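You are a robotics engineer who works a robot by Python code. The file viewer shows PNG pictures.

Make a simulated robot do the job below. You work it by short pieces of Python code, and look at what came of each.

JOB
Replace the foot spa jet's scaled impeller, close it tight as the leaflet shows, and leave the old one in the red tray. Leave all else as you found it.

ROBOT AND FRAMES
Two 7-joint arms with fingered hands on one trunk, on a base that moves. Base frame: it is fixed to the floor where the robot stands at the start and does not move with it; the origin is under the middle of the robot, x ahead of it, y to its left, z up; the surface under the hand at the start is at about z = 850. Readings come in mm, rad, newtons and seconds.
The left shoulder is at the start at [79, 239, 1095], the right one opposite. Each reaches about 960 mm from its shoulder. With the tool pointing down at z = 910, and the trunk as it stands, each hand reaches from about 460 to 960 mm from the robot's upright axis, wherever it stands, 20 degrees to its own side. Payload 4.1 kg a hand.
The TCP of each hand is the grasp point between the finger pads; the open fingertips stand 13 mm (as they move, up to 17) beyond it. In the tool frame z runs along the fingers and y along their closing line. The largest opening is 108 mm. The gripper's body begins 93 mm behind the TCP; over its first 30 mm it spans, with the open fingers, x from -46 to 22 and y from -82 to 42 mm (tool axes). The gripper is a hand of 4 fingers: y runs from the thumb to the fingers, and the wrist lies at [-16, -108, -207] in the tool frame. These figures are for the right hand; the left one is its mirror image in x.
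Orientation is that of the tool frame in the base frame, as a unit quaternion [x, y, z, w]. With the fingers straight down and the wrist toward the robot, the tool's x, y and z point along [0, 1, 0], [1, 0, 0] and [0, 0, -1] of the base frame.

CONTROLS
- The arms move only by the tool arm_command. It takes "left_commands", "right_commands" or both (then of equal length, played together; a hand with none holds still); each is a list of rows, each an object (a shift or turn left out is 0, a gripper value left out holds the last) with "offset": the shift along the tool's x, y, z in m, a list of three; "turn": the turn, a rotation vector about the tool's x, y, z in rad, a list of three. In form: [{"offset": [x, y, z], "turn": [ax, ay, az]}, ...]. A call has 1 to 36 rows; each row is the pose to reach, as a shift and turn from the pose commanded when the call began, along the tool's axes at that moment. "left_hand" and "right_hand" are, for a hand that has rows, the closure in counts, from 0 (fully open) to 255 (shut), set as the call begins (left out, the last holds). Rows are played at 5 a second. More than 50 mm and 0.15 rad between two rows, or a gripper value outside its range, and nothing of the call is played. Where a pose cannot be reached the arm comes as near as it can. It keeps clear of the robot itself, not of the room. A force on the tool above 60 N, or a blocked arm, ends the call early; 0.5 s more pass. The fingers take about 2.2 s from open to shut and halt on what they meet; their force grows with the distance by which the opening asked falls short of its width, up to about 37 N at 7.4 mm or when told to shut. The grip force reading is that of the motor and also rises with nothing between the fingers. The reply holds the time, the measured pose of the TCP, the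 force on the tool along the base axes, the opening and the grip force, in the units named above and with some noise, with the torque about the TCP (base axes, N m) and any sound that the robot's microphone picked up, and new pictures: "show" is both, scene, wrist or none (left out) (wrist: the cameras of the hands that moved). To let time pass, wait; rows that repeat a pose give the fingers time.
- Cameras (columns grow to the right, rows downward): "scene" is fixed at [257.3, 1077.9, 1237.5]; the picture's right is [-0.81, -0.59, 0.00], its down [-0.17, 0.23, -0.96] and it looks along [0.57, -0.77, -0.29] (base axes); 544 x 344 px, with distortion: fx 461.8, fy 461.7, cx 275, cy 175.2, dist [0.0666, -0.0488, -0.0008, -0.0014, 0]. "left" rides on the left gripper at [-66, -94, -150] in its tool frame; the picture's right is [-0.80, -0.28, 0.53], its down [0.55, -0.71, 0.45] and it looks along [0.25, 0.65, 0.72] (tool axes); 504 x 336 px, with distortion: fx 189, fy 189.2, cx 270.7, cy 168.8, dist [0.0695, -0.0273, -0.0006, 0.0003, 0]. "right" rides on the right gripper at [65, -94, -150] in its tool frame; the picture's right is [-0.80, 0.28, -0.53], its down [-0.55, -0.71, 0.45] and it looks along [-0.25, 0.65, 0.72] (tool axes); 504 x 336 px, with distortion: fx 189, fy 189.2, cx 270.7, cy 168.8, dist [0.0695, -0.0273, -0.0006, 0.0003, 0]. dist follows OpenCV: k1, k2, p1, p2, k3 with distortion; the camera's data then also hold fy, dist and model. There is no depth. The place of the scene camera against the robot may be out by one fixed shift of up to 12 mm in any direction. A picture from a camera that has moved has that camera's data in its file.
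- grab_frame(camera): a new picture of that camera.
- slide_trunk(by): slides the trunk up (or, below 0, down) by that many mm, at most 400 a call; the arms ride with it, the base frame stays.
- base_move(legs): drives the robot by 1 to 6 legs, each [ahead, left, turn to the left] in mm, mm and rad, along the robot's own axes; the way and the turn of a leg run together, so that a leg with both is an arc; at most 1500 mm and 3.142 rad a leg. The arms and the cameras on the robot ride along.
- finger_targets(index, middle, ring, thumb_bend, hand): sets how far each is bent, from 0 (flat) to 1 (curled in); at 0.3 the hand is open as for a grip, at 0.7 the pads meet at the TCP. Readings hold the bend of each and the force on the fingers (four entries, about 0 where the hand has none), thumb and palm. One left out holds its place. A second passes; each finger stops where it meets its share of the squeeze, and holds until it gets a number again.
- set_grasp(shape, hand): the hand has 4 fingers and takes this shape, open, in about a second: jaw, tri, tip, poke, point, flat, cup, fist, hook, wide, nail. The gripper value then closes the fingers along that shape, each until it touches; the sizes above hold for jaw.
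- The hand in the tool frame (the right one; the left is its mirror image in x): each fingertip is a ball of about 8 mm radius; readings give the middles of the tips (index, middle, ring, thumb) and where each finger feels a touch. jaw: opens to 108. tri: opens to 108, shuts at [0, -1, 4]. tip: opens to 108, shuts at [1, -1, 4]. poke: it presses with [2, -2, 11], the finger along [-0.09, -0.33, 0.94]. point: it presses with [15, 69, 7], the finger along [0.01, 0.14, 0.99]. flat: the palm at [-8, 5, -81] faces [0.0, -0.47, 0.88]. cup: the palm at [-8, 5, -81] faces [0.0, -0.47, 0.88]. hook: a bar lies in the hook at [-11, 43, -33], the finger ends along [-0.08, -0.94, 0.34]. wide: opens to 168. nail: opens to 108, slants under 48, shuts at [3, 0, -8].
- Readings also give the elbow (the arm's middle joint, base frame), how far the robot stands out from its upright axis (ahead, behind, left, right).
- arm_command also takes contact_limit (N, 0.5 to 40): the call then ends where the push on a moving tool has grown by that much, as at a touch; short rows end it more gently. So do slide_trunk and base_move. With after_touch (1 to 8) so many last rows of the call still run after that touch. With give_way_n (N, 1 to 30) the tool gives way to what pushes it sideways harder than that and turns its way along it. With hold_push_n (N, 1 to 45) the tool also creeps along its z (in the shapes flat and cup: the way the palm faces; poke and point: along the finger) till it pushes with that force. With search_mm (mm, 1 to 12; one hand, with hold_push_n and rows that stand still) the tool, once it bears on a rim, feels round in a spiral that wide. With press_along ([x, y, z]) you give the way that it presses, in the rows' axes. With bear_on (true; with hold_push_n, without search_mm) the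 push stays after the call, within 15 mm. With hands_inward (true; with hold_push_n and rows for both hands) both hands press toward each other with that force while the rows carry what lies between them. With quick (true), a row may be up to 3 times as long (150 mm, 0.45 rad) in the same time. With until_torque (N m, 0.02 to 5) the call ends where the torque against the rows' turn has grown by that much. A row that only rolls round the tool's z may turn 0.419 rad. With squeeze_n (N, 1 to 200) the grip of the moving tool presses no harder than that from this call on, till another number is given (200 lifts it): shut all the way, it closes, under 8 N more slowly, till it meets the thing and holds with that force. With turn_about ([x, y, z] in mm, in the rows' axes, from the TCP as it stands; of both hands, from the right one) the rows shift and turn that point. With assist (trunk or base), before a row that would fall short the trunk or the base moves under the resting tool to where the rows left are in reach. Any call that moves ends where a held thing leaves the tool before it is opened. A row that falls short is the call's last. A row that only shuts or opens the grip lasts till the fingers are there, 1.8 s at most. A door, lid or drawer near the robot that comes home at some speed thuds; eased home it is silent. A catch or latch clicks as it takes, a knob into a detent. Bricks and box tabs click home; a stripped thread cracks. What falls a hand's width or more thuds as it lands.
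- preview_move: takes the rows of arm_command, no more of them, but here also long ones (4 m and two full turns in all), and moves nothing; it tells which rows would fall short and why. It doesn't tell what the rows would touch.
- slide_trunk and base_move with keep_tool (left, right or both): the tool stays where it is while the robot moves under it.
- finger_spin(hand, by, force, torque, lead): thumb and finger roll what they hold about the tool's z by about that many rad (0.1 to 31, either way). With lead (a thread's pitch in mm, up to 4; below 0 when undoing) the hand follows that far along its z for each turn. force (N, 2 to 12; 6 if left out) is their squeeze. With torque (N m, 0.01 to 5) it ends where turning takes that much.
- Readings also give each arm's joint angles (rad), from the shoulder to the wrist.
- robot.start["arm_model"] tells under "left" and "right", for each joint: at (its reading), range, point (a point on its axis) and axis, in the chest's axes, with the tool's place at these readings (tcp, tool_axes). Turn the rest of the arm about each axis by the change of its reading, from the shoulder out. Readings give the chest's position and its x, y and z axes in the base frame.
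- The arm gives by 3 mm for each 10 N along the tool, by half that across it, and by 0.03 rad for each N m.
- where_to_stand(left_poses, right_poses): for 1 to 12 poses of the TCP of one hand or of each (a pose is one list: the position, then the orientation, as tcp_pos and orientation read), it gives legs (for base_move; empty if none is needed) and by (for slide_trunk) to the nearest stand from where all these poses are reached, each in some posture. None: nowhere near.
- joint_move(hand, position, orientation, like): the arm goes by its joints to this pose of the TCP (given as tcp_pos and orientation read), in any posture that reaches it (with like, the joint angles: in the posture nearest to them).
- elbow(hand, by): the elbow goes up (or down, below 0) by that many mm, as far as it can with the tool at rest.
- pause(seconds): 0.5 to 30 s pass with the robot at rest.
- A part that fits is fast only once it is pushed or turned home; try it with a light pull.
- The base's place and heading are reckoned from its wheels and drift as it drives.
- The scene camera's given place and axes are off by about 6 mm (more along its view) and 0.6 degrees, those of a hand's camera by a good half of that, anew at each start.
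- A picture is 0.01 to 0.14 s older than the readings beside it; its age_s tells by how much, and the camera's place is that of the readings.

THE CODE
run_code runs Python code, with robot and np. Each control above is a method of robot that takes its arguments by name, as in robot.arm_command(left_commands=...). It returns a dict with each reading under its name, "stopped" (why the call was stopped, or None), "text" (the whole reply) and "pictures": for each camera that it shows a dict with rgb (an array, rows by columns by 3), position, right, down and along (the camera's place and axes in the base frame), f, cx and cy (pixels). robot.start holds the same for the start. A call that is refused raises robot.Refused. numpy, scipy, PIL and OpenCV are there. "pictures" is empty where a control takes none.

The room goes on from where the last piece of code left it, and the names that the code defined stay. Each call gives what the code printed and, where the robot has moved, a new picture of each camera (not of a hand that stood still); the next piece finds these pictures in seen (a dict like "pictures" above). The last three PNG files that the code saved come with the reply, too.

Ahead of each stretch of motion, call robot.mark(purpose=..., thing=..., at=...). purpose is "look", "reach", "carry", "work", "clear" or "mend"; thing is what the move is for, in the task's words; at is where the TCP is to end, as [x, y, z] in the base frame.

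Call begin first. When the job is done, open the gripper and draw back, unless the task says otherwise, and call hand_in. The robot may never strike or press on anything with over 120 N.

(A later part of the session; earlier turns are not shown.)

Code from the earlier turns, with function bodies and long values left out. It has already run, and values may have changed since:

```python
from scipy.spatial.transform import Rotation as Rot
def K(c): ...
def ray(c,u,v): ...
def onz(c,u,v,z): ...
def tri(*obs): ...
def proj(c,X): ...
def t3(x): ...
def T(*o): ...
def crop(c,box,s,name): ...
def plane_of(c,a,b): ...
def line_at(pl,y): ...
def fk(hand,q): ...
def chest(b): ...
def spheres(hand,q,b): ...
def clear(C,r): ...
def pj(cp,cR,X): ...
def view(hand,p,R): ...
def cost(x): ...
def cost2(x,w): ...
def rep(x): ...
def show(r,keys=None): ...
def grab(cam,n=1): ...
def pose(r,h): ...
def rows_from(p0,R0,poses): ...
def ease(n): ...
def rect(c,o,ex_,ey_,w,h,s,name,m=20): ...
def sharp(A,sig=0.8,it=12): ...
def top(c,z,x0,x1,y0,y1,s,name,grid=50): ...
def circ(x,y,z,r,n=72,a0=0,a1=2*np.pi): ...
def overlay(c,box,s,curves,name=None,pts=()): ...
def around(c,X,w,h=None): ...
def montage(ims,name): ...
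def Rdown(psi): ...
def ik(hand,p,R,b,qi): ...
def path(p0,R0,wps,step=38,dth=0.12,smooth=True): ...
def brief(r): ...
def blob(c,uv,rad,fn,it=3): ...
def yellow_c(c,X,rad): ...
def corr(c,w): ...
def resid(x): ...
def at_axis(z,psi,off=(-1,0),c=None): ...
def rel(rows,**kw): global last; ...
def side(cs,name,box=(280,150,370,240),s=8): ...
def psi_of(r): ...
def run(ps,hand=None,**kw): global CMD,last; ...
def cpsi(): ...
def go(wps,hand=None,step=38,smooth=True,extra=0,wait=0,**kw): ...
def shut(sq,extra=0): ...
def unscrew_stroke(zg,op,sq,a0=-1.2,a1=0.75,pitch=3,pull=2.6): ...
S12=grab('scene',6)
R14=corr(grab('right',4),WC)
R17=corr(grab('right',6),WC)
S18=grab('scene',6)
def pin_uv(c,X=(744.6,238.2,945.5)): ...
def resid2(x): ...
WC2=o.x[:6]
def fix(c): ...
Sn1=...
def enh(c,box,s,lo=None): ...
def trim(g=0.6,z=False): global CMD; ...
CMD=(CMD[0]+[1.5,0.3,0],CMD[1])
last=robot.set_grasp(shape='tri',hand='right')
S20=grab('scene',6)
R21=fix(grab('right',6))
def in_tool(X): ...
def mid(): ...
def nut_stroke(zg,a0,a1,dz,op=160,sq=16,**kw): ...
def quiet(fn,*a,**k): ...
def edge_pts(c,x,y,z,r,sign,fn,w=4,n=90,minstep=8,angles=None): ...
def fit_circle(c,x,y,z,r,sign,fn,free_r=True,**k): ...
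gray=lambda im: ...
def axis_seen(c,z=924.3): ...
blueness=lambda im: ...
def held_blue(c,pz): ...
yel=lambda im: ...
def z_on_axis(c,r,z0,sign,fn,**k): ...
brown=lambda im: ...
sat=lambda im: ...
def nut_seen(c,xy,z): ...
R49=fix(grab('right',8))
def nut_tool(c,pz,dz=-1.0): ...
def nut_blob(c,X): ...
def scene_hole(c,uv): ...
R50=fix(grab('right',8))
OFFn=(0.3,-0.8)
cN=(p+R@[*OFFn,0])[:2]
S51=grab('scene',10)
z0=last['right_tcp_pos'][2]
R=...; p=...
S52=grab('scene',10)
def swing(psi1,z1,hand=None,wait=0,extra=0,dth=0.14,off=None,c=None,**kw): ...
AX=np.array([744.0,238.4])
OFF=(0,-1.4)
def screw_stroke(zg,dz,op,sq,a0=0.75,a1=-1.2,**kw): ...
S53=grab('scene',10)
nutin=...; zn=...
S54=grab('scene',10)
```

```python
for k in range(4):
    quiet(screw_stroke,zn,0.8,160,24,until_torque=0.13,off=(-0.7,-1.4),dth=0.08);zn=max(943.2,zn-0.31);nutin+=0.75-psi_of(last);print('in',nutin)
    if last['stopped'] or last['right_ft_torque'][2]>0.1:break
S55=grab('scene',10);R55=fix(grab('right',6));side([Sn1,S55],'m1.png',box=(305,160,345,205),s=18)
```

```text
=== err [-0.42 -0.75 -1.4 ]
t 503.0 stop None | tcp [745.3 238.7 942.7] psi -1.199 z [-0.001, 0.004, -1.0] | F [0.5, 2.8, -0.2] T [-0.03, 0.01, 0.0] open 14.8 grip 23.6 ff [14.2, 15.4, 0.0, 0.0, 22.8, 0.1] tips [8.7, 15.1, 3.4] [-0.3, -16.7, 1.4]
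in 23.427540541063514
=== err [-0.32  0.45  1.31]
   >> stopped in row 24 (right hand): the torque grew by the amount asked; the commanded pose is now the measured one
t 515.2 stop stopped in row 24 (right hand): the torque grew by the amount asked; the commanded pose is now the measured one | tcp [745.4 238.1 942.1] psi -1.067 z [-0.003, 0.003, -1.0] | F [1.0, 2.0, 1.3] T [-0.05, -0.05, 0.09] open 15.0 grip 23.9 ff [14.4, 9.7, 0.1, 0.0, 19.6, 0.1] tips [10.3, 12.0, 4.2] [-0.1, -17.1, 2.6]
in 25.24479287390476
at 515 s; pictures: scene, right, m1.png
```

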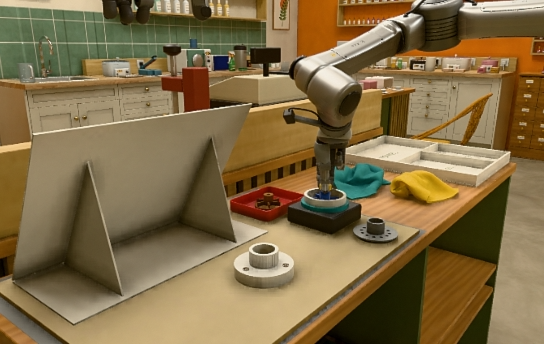

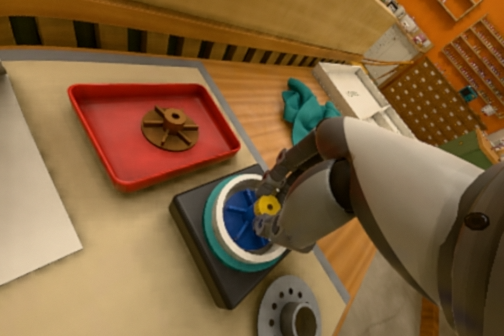

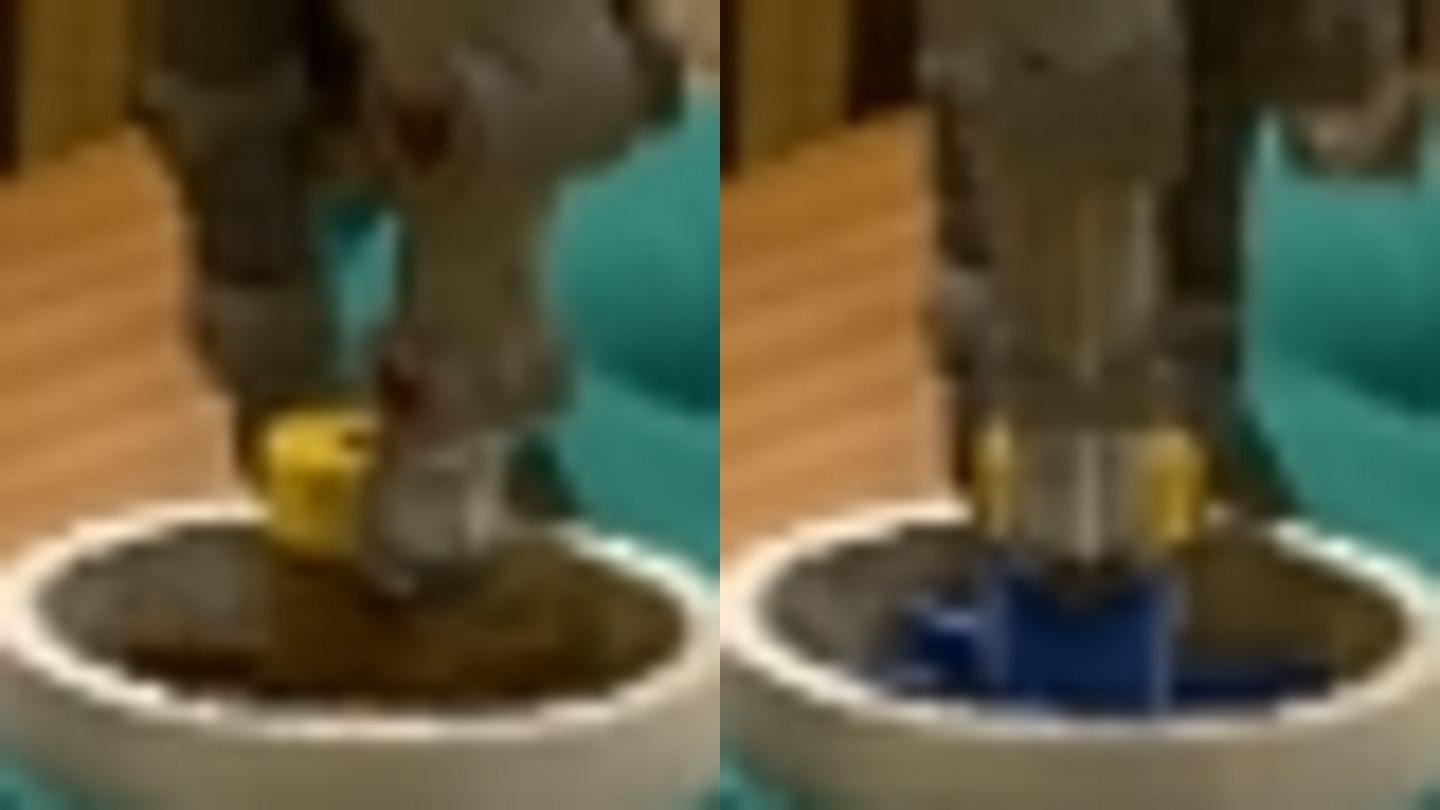

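```python
p,R=pose(last,'right');CMD=(p,R)
def roll(d,n=2,**kw):
    p,R=CMD;c=p+R@[0,-1.4,0];ps=[]
    for s in np.arange(1,n+1)/n:
        R2=R@Rot.from_rotvec([0,0,d*s]).as_matrix();ps.append((c-R2@[0,-1.4,0],R2))
    return run(ps,**kw)
for k in range(5):
    quiet(roll,0.06)
    if last['stopped'] or last['right_ft_torque'][2]>=0.27:break
```

```text
t 516.1 stop None | tcp [745.4 238.3 942.1] psi -1.119 z [-0.002, 0.002, -1.0] | F [2.5, 0.9, 0.1] T [-0.01, -0.01, 0.2] open 15.0 grip 23.9 ff [15.1, 9.4, 0.0, 0.0, 19.1, 0.0] tips [10.3, 12.6, 3.9] [-0.1, -17.1, 2.6]
t 517.0 stop None | tcp [745.6 238.2 942.1] psi -1.180 z [0.003, 0.005, -1.0] | F [1.4, 1.6, -0.1] T [0.01, -0.04, 0.2] open 14.9 grip 24.0 ff [14.6, 9.7, 0.1, 0.0, 19.3, 0.1] tips [10.2, 12.2, 4.0] [-0.1, -17.1, 2.6]
t 517.9 stop None | tcp [745.1 238.3 942.1] psi -1.239 z [-0.001, 0.006, -1.0] | F [2.9, 0.1, 0.4] T [-0.04, -0.02, 0.23] open 14.3 grip 24.1 ff [14.9, 9.3, 0.0, 0.0, 19.4, 0.1] tips [10.9, 11.8, 4.3] [0.5, -17.1, 1.4]
t 518.8 stop None | tcp [745.6 238.  942.1] psi -1.302 z [-0.0, 0.002, -1.0] | F [1.2, 0.9, 0.5] T [-0.02, -0.03, 0.2] open 14.8 grip 24.4 ff [16.4, 11.1, 0.0, 0.0, 19.9, 0.0] tips [10.0, 11.7, 3.8] [0.5, -17.1, 1.4]
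t 519.7 stop None | tcp [745.6 238.  941.9] psi -1.365 z [-0.004, 0.002, -1.0] | F [2.4, 0.2, 1.3] T [-0.02, -0.08, 0.21] open 14.8 grip 23.8 ff [17.4, 11.1, 0.1, 0.1, 20.1, 0.0] tips [10.0, 11.7, 3.8] [0.5, -17.1, 1.4]
at 520 s; pictures: scene, right
```

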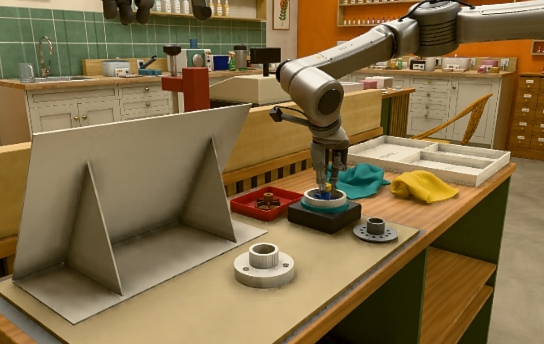

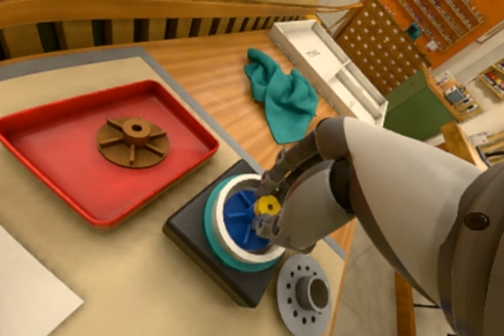

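```python
R56=fix(grab('right',8));S56=grab('scene',10)
montage([top(c,891,660,830,155,320,3,None) for c in (R21,R55,R56)],'m2.png')
side([S20,S55,S56],'m1.png',box=(280,170,370,245),s=7)
```

```text
at 520 s; pictures: m2.png, m1.png
```

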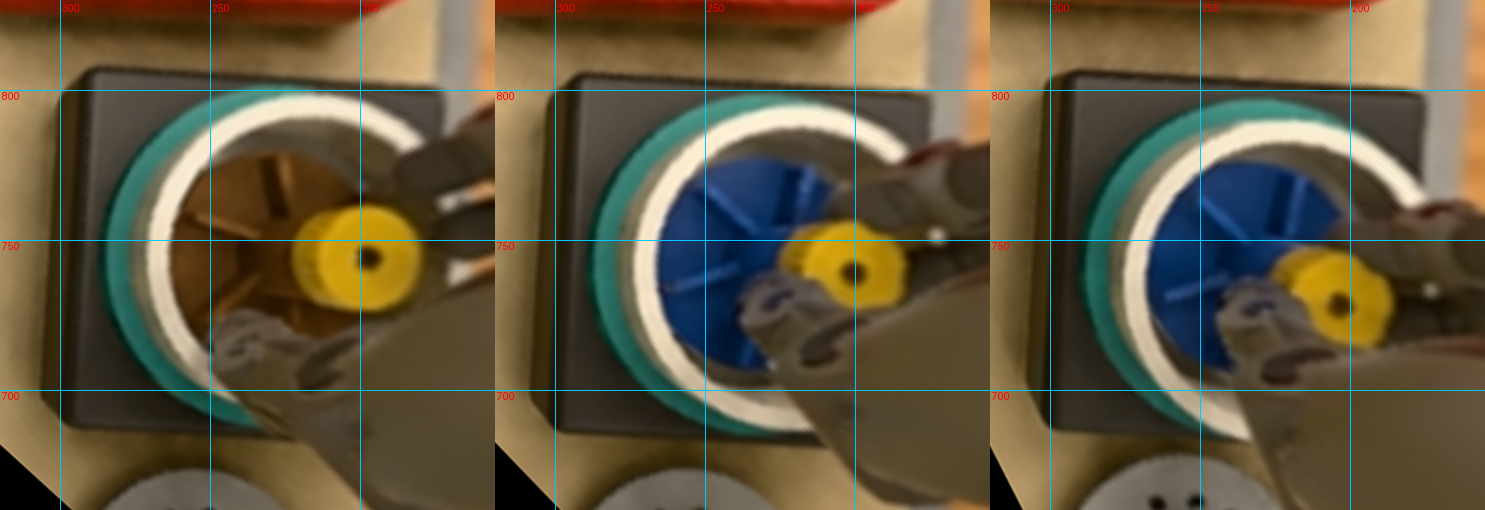

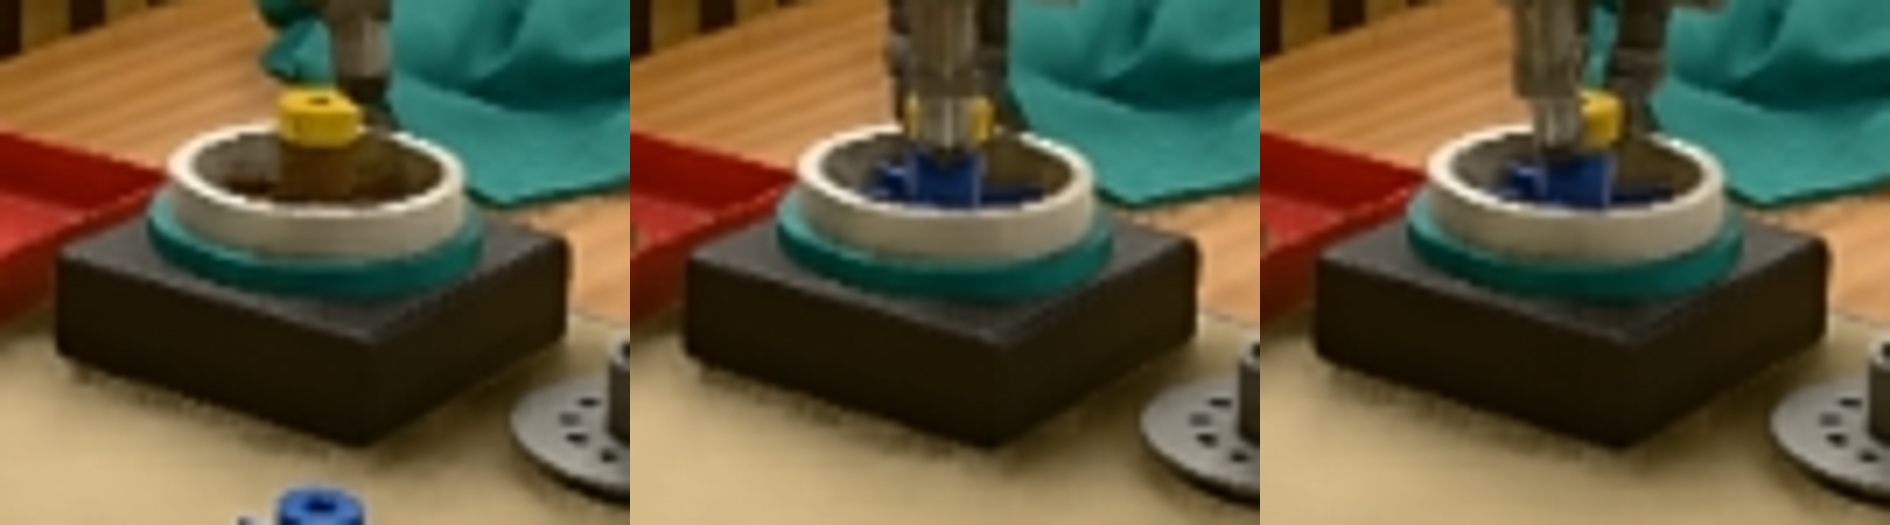

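```python
robot.mark(purpose='work',thing="impeller's nut",at=[744,238,943])
quiet(run,[CMD],160)
quiet(swing,-0.3,943.2,extra=1);print(trim(0.4,z=True))
quiet(run,[at_axis(943.2,-0.3,OFF)]*3,255,squeeze_n=24)
for k in range(7):
    quiet(roll,0.07)
    if last['stopped'] or last['right_ft_torque'][2]>=0.3:break
```

```text
t 521.4 stop None | tcp [745.  237.8 942. ] psi -1.370 z [-0.006, 0.001, -1.0] | F [0.2, 0.3, -0.5] T [0.0, -0.02, -0.04] open 42.5 grip 0.1 ff [0.0, 0.0, 0.0, 0.0, 0.0, 0.0] tips [8.8, 26.8, 3.8] [-1.8, -28.7, 2.4]
t 523.4 stop None | tcp [744.9 238.5 944.1] psi -0.291 z [0.005, -0.004, -1.0] | F [0.4, 0.3, 0.3] T [0.02, 0.02, 0.02] open 42.5 grip 0.1 ff [0.0, 0.1, 0.0, 0.0, 0.0, 0.0] tips [8.8, 26.8, 3.8] [-1.8, -28.7, 2.4]
[-0.44  0.51  0.9 ]
t 525.9 stop None | tcp [745.4 238.9 943.6] psi -0.298 z [0.004, -0.002, -1.0] | F [1.5, 0.9, 0.5] T [0.03, -0.02, -0.02] open 17.8 grip 16.7 ff [6.7, 8.3, 0.1, 0.0, 13.1, 0.0] tips [8.8, 13.4, 4.1] [0.0, -18.9, 2.4]
t 526.8 stop None | tcp [745.2 238.6 943.9] psi -0.367 z [0.001, 0.003, -1.0] | F [1.3, 1.2, 0.7] T [-0.01, -0.03, 0.08] open 17.4 grip 23.8 ff [8.1, 8.9, 0.0, 0.0, 14.4, 0.0] tips [10.4, 13.1, 3.8] [0.0, -18.9, 2.4]
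t 527.7 stop None | tcp [745.4 238.7 943.9] psi -0.432 z [0.0, 0.0, -1.0] | F [0.7, 0.2, 0.3] T [-0.01, -0.02, 0.15] open 16.0 grip 23.8 ff [12.5, 11.5, 0.1, 0.0, 18.9, 0.1] tips [9.5, 11.7, 3.8] [0.0, -18.9, 2.4]
t 528.6 stop None | tcp [745.2 238.7 944. ] psi -0.505 z [0.002, 0.001, -1.0] | F [0.8, 0.9, 0.5] T [-0.01, -0.06, 0.21] open 16.0 grip 23.9 ff [14.0, 10.7, 0.0, 0.0, 18.0, 0.0] tips [9.4, 11.7, 3.7] [0.3, -16.8, 1.2]
t 529.5 stop None | tcp [745.4 239.9 943.8] psi -0.574 z [-0.001, -0.003, -1.0] | F [-0.6, 3.5, -0.9] T [0.05, -0.03, 0.26] open 16.2 grip 23.7 ff [14.3, 8.5, 0.0, 0.0, 18.8, 0.0] tips [9.4, 11.7, 3.7] [0.3, -16.8, 1.2]
t 530.4 stop None | tcp [745.4 239.7 943.9] psi -0.637 z [-0.002, -0.001, -1.0] | F [1.0, 3.7, -0.5] T [0.02, -0.04, 0.24] open 16.1 grip 23.7 ff [15.0, 9.0, 0.1, 0.1, 19.0, 0.0] tips [9.4, 11.7, 3.7] [0.3, -16.8, 1.2]
t 531.3 stop None | tcp [745.4 239.8 944. ] psi -0.712 z [-0.001, 0.002, -1.0] | F [1.4, 3.8, 0.4] T [0.04, -0.03, 0.26] open 15.8 grip 24.0 ff [15.6, 8.7, 0.0, 0.0, 18.8, 0.0] tips [9.4, 11.7, 3.7] [0.3, -16.8, 1.2]
t 532.2 stop None | tcp [745.4 239.8 944. ] psi -0.774 z [-0.003, 0.001, -1.0] | F [3.6, 5.5, -0.4] T [-0.01, -0.07, 0.38] open 15.7 grip 24.3 ff [17.5, 8.9, 0.0, 0.1, 19.2, 0.1] tips [9.4, 11.7, 3.7] [0.3, -16.8, 1.2]
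at 532 s; pictures: scene, right
```

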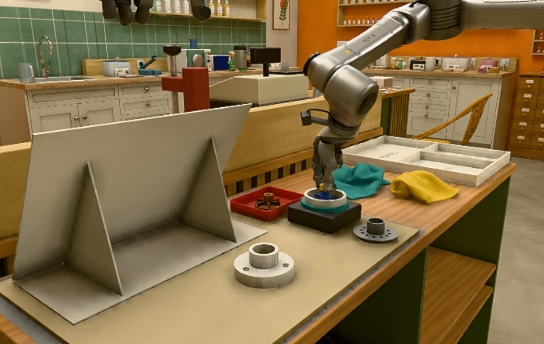

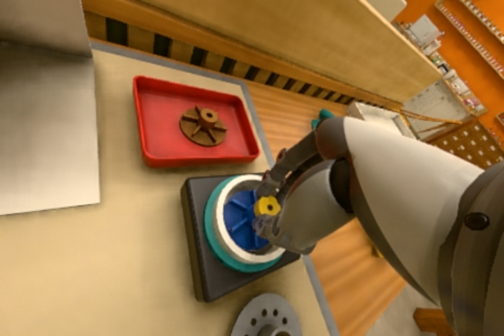

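```python
robot.mark(purpose='clear',thing="impeller's nut",at=[745,239,975])
quiet(run,[CMD],140);print(trim(0.4))
STR=np.array([622.5,242.])
robot.mark(purpose='reach',thing="jet's strainer",at=[623,242,882])
p,R=CMD
go([(p+[0,0,32],R),((700,240,982),Rdown(-0.45)),((640,242,955),Rdown(-0.05)),at_axis(915,0.1,OFF,STR)],step=32,extra=1)
R57=fix(grab('right',8));S57=grab('scene',10)
grayness=lambda im:(im[...,0]-im[...,2])/(im.sum(2)+20)*300
for n,c in dict(R17=corr(R17,WC2),R49=R49,R50=R50,R57=R57).items():
    for z in (864,867): print(n,z,'plate',*fit_circle(c,*STR,z,45,1,grayness,w=4,minstep=3))
overlay(R57,(190,140,320,290),7,[circ(*STR,889,18),circ(*STR,889,15),circ(*STR,865.5,45)],'c1.png');side([S18,S57],'m1.png',box=(305,160,345,205),s=18)
```

```text
t 534.8 stop None | tcp [745.1 239.8 943.9] psi -0.765 z [0.001, -0.002, -1.0] | F [1.1, -0.2, -0.8] T [-0.01, -0.01, -0.02] open 49.1 grip 0.1 ff [0.1, 0.0, 0.0, 0.0, 0.1, 0.1] tips [8.9, 31.3, 4.8] [-2.7, -32.3, 2.7]
[0.11 2.39 0.  ]
t 538.1 stop None | tcp [623.3 241.  916. ] psi 0.100 z [0.0, 0.0, -1.0] | F [-0.9, -0.1, -0.3] T [0.02, -0.01, -0.01] open 49.3 grip 0.1 ff [0.0, 0.0, 0.1, 0.0, 0.1, 0.1] tips [8.9, 31.3, 4.8] [-2.7, -32.3, 2.7]
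   >> right joints allow a turn about the tool's z of: [5.585, -2.793]
R17 864 plate [623.08 242.29  45.87] 85 0.22
R17 867 plate [621.71 243.01  45.24] 85 0.22
R49 864 plate [621.08 242.92  45.58] 75 0.06
R49 867 plate [621.2  242.64  45.04] 75 0.08
R50 864 plate [621.03 243.98  45.68] 73 0.06
R50 867 plate [621.19 243.71  45.1 ] 73 0.02
R57 864 plate [622.68 241.94  46.13] 86 0.24
R57 867 plate [621.2  242.76  45.42] 87 0.28
at 538 s; pictures: scene, right, c1.png, m1.png
```

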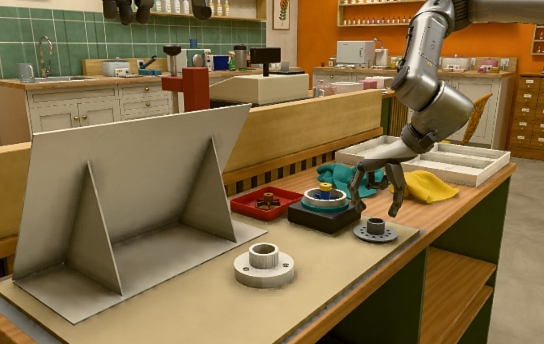

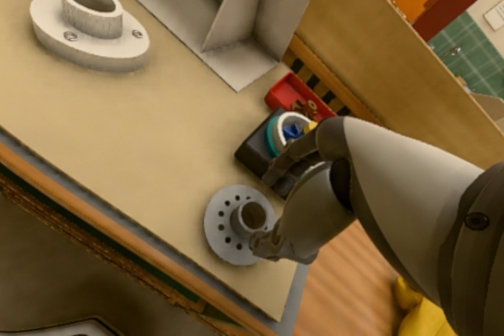

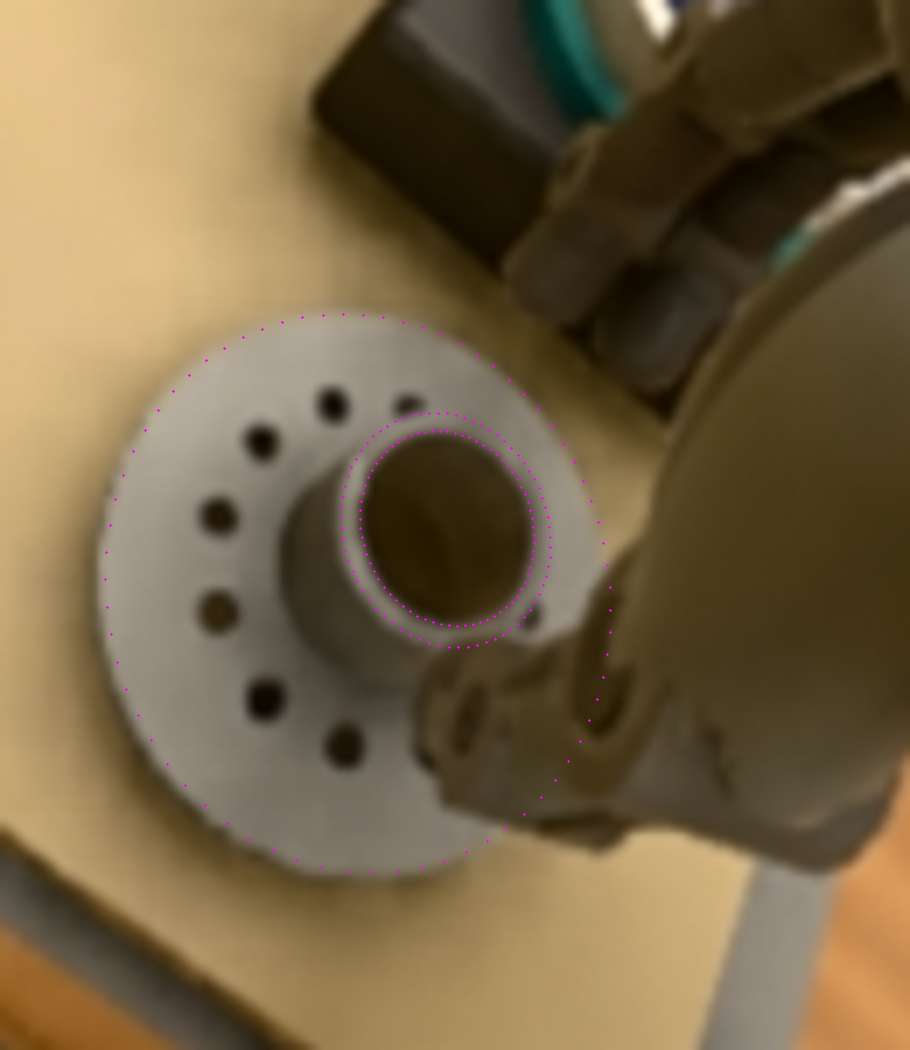

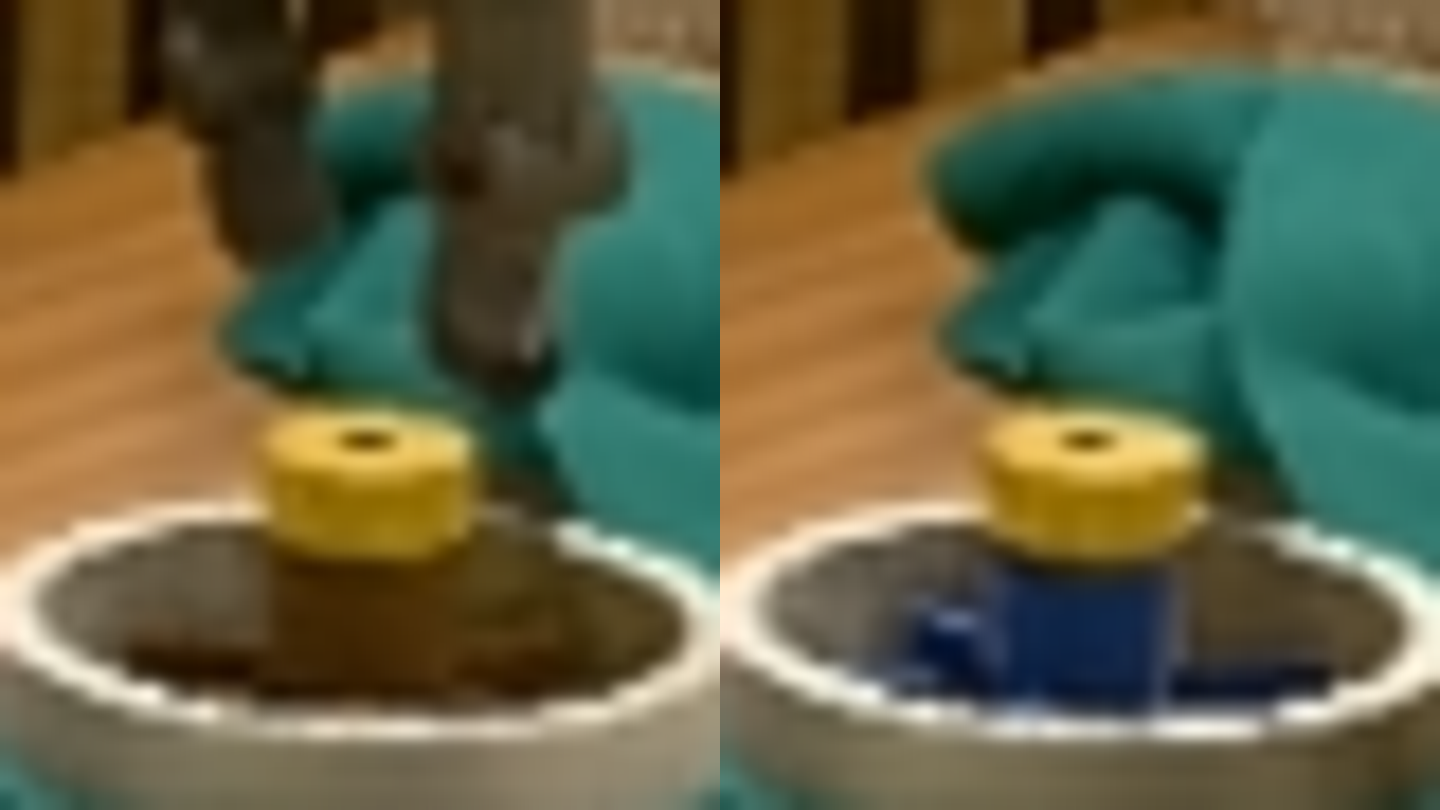

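```python
STR=np.array([621.8,242.5]);OFF=(0,-1.2);print(trim(0.4))
robot.mark(purpose='reach',thing="jet's strainer",at=[623,243,882])
go([at_axis(905,0.5,OFF,STR),at_axis(882.5,0.55,OFF,STR)],step=9,extra=1,contact_limit=3)
R58=fix(grab('right',4))
def strainer_seen(c,xy,zp):
    f=fit_circle(c,*xy,zp,45.5,1,grayness,w=4,minstep=3,free_r=False);return f
f=strainer_seen(R58,STR,866);print(f,in_tool([*f[0][:2],866]))
if not last['stopped']:
    shut(18,extra=1);print(last['right_fingertips']);strGrip2=pose(last,'right')
R59=fix(grab('right',6));f=strainer_seen(R59,STR,866);print(f,in_tool([*f[0][:2],866]))
montage([overlay(c,(200,150,320,280),6,[]) for c in (R58,R59)],'c1.png')
```

```text
[-0.59 -1.14  0.  ]
t 540.5 stop None | tcp [623.8 241.6 883.3] psi 0.553 z [-0.002, 0.001, -1.0] | F [0.5, 0.2, -0.4] T [-0.01, 0.04, 0.01] open 49.3 grip 0.0 ff [0.1, 0.0, 0.0, 0.0, 0.0, 0.1] tips [8.9, 31.3, 4.8] [-2.7, -32.3, 2.7]
   >> right joints allow a turn about the tool's z of: [6.109, -2.269]
(array([621.5 , 242.56,  45.5 ]), 65, np.float64(0.25)) [ 1.99 -1.44 17.3 ]
t 542.2 stop None | tcp [623.9 241.5 883.2] psi 0.551 z [-0.002, 0.001, -1.0] | F [-0.6, 0.0, 0.6] T [0.0, -0.04, 0.02] open 30.6 grip 12.1 ff [3.9, 4.0, 0.0, 0.0, 7.6, 0.1] tips [9.6, 22.4, 5.1] [-1.0, -23.5, 3.3]
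   >> right_touch: [[6.9, 17.1, 3.7], [-6.6, 14.6, 3.9], -, [-1.4, -17.4, 3.6]]
   >> right joints allow a turn about the tool's z of: [6.109, -2.269]
   meanF [0.11, -0.01, 0.2]
   pinch mid tool, world [-0.23 -1.07  4.  ] [623.1  240.75 879.2 ]
[[9.6, 22.4, 5.1], [-8.5, 20.3, 4.3], [-26.2, -6.7, -61.8], [-1.0, -23.5, 3.3]]
(array([622.56, 243.55,  45.5 ]), 70, np.float64(0.11)) [ 2.42 -0.05 17.2 ]
at 542 s; pictures: scene, right, c1.png
```

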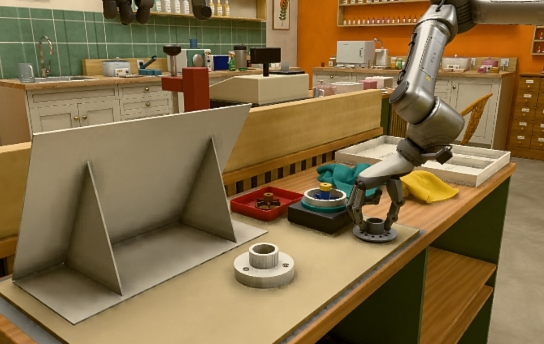

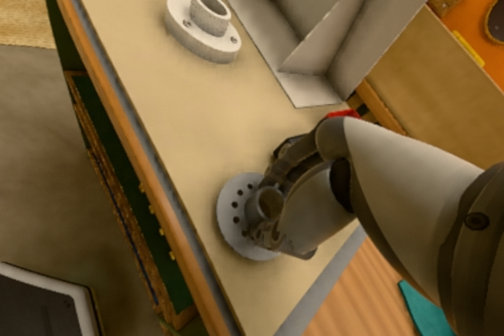

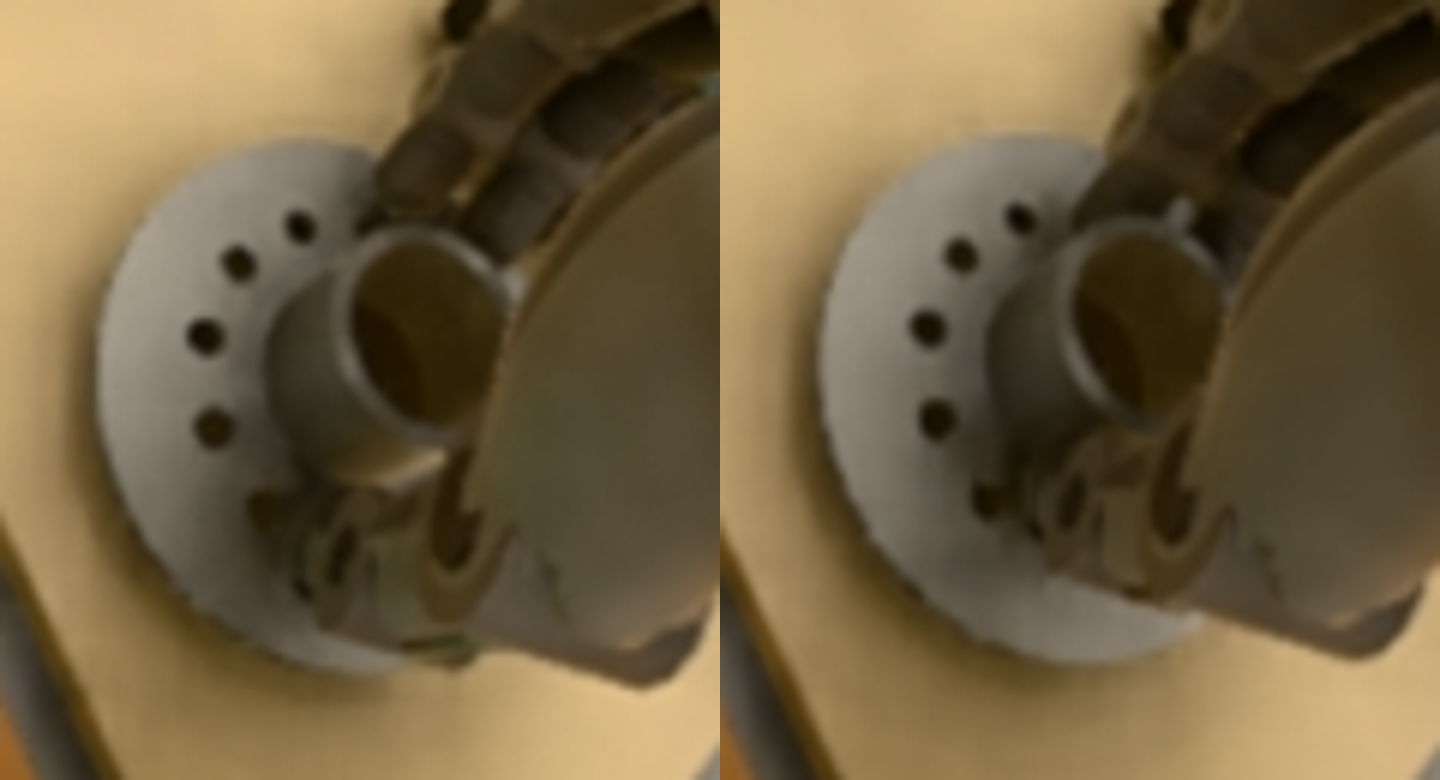

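```python
robot.mark(purpose='carry',thing="jet's strainer",at=[745,236,944])
p,R=CMD;OFFs=(2.3,0.0);AX=np.array([744.0,238.5])
go([(p+[0,0,45],R),((632,241,968),R),((675,239,990),Rdown(0.45)),at_axis(990,0.35,OFFs),at_axis(979,0.35,OFFs)],step=22,extra=1)
R60=fix(grab('right',8));S60=grab('scene',10)
p,R=pose(last,'right')
def holes_fit(c,p,R,dz=-17.2):
    # centre of the ring of holes
    pass
f=fit_circle(R60,*(p+R@[2.3,0,0])[:2],p[2]+6,15,1,gray,w=2.5,minstep=2,free_r=False);print('collar inner',f,in_tool([*f[0][:2],p[2]]))
a=axis_seen(R60);print('axis',a,in_tool([*a,p[2]]),'err',p-CMD[0])
montage([overlay(c,(200,150,320,290),6,cv_) for c,cv_ in ((R59,[]),(R60,[circ(*a,924.3,39.1),circ(*a,924.3,45.6),circ(*(p+R@[2.4,0,0])[:2],p[2]-17.2,45.5)]))],'c1.png');side([S60],'m1.png',box=(295,150,355,210),s=15)
```

```text
t 545.5 stop None | tcp [744.4 236.2 978.7] psi 0.355 z [-0.003, 0.002, -1.0] | F [-0.2, 0.3, -0.1] T [0.0, -0.01, -0.02] open 28.9 grip 12.5 ff [5.4, 5.6, 0.0, 0.0, 11.0, 0.1] tips [10.2, 20.6, 3.7] [-0.9, -22.8, 2.6]
   >> right_touch: [[6.8, 17.2, 4.0], [-8.2, 15.6, 3.4], -, [-0.9, -18.3, 3.0]]
   >> right joints allow a turn about the tool's z of: [5.585, -0.349]
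collar inner (array([745.33, 237.44,  15.  ]), 67, np.float64(0.54)) [ 0.84  1.31 -0.  ]
axis [742.6  238.68] [ 2.95 -0.82  0.01] err [-0.39 -0.14 -0.3 ]
at 545 s; pictures: scene, right, c1.png, m1.png
```

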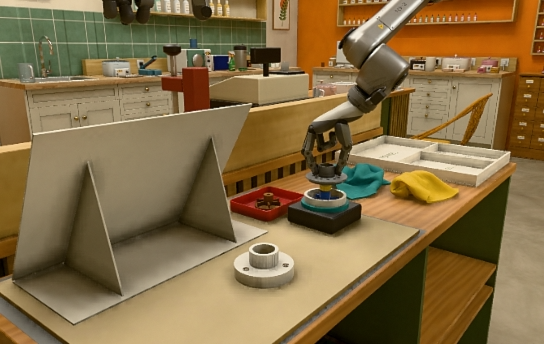

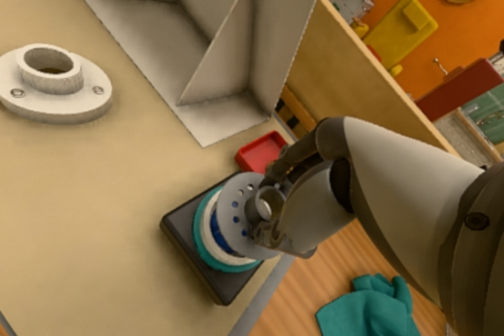

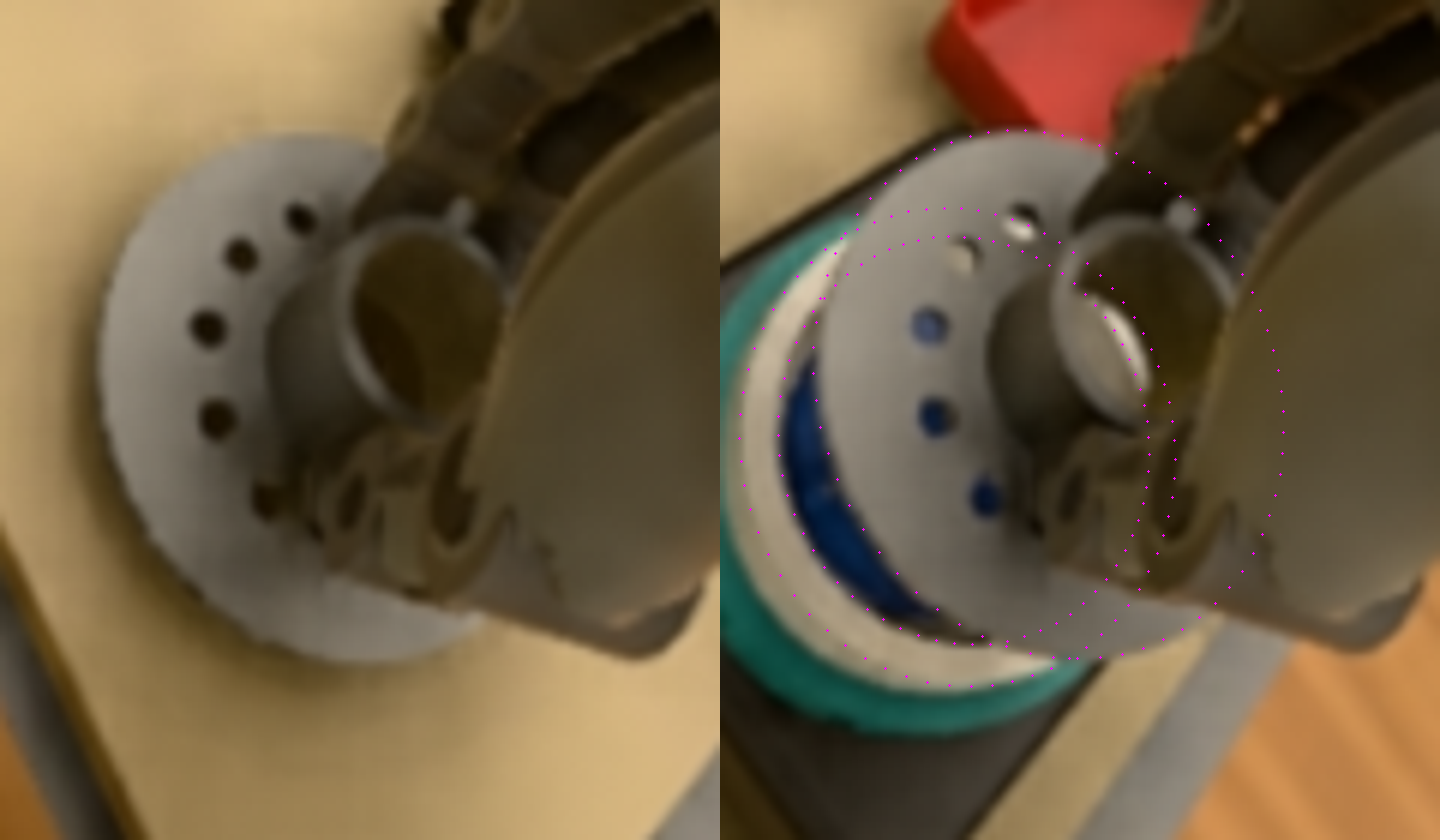

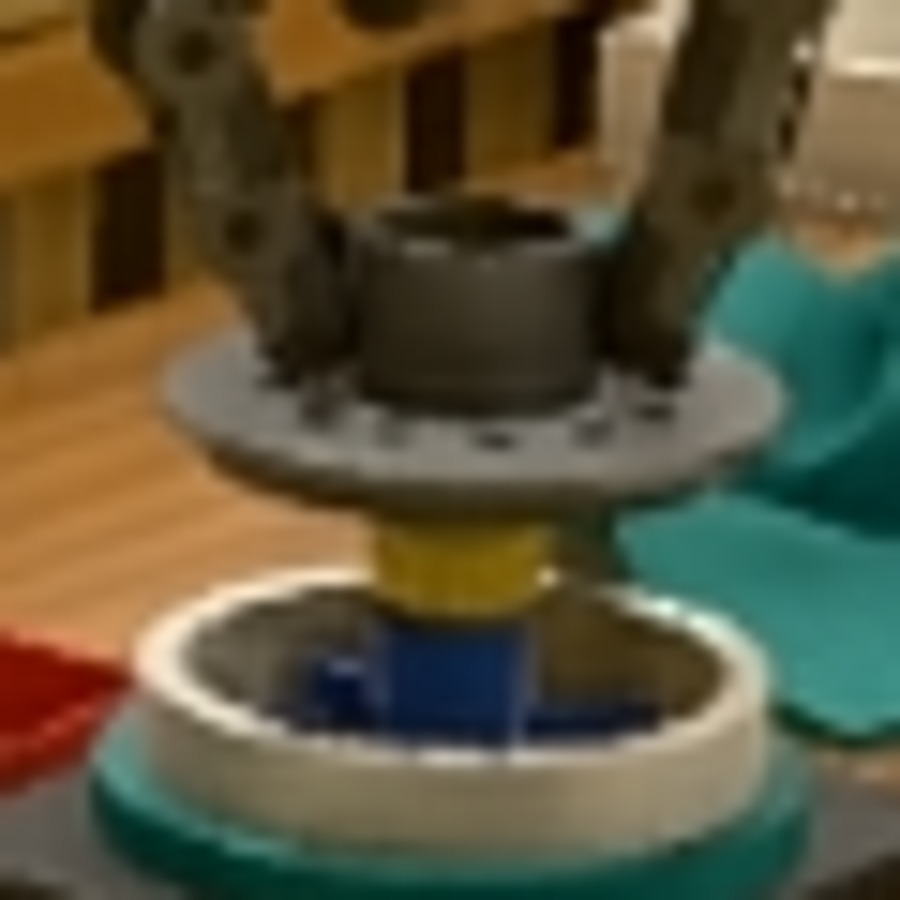

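```python
def lr_center(c,z,r,xy=None):
    uv=proj(c,circ(*(AX if xy is None else xy),z,r,n=360));return (uv[:,0].min()+uv[:,0].max())/2
for z,r_ in((924.3,45.6),(946,13),(961.5,45.5)): print(z,(lr_center(S60,z,r_)-295)*15)
f=fit_circle(R60,743.6,238.4,961.5,45.5,-1,gray,w=3,minstep=5,free_r=False,angles=np.radians(np.arange(10,80,2)));print(f)
for nm,fn,sg,r_,z in(('rim outer',lambda im:im[...,0],-1,45.6,924.3),('rim inner',gray,1,39.1,924.3)):
    print(nm,fit_circle(R60,*AX,z,r_,sg,fn,w=2.5,minstep=10,free_r=False,angles=np.radians(np.arange(80,230,2))))
```

```text
924.3 409.38619901792663
946 412.3479812408465
961.5 416.9731924376026
(array([743.66, 238.13,  45.5 ]), 24, np.float64(0.11))
rim outer (array([742.79, 238.7 ,  45.6 ]), 64, np.float64(0.2))
rim inner (array([742.5 , 238.66,  39.1 ]), 67, np.float64(0.13))
at 545 s; pictures: none, as the robot has not moved
```

```python
p,R=CMD;p=p+[0.4,0.9,0]
run([(p-[0,0,d],R) for d in (2,5,8,11,14,18,22,25,28,30,32,34,36,38)],contact_limit=2.5)
R61=fix(grab('right',8));S61=grab('scene',10)
side([S12,S61],'m1.png',box=(295,160,355,215),s=13);montage([overlay(c,(200,150,320,290),6,[]) for c in (R14,R61)],'c1.png')
```

```text
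t 548.8 stop None | tcp [746.6 236.8 941.5] psi 0.355 z [-0.003, 0.002, -1.0] | F [0.5, 0.0, 0.5] T [-0.02, -0.01, 0.01] open 29.7 grip 12.8 ff [5.6, 6.1, 0.0, 0.1, 10.7, 0.0] tips [10.2, 20.6, 3.7] [-0.9, -23.9, 2.7]
   >> right_touch: [[7.6, 17.1, 3.5], [-7.3, 15.3, 2.8], -, [-0.9, -17.7, 2.7]]
   >> right joints allow a turn about the tool's z of: [5.411, -0.349]
at 549 s; pictures: scene, right, m1.png, c1.png
```

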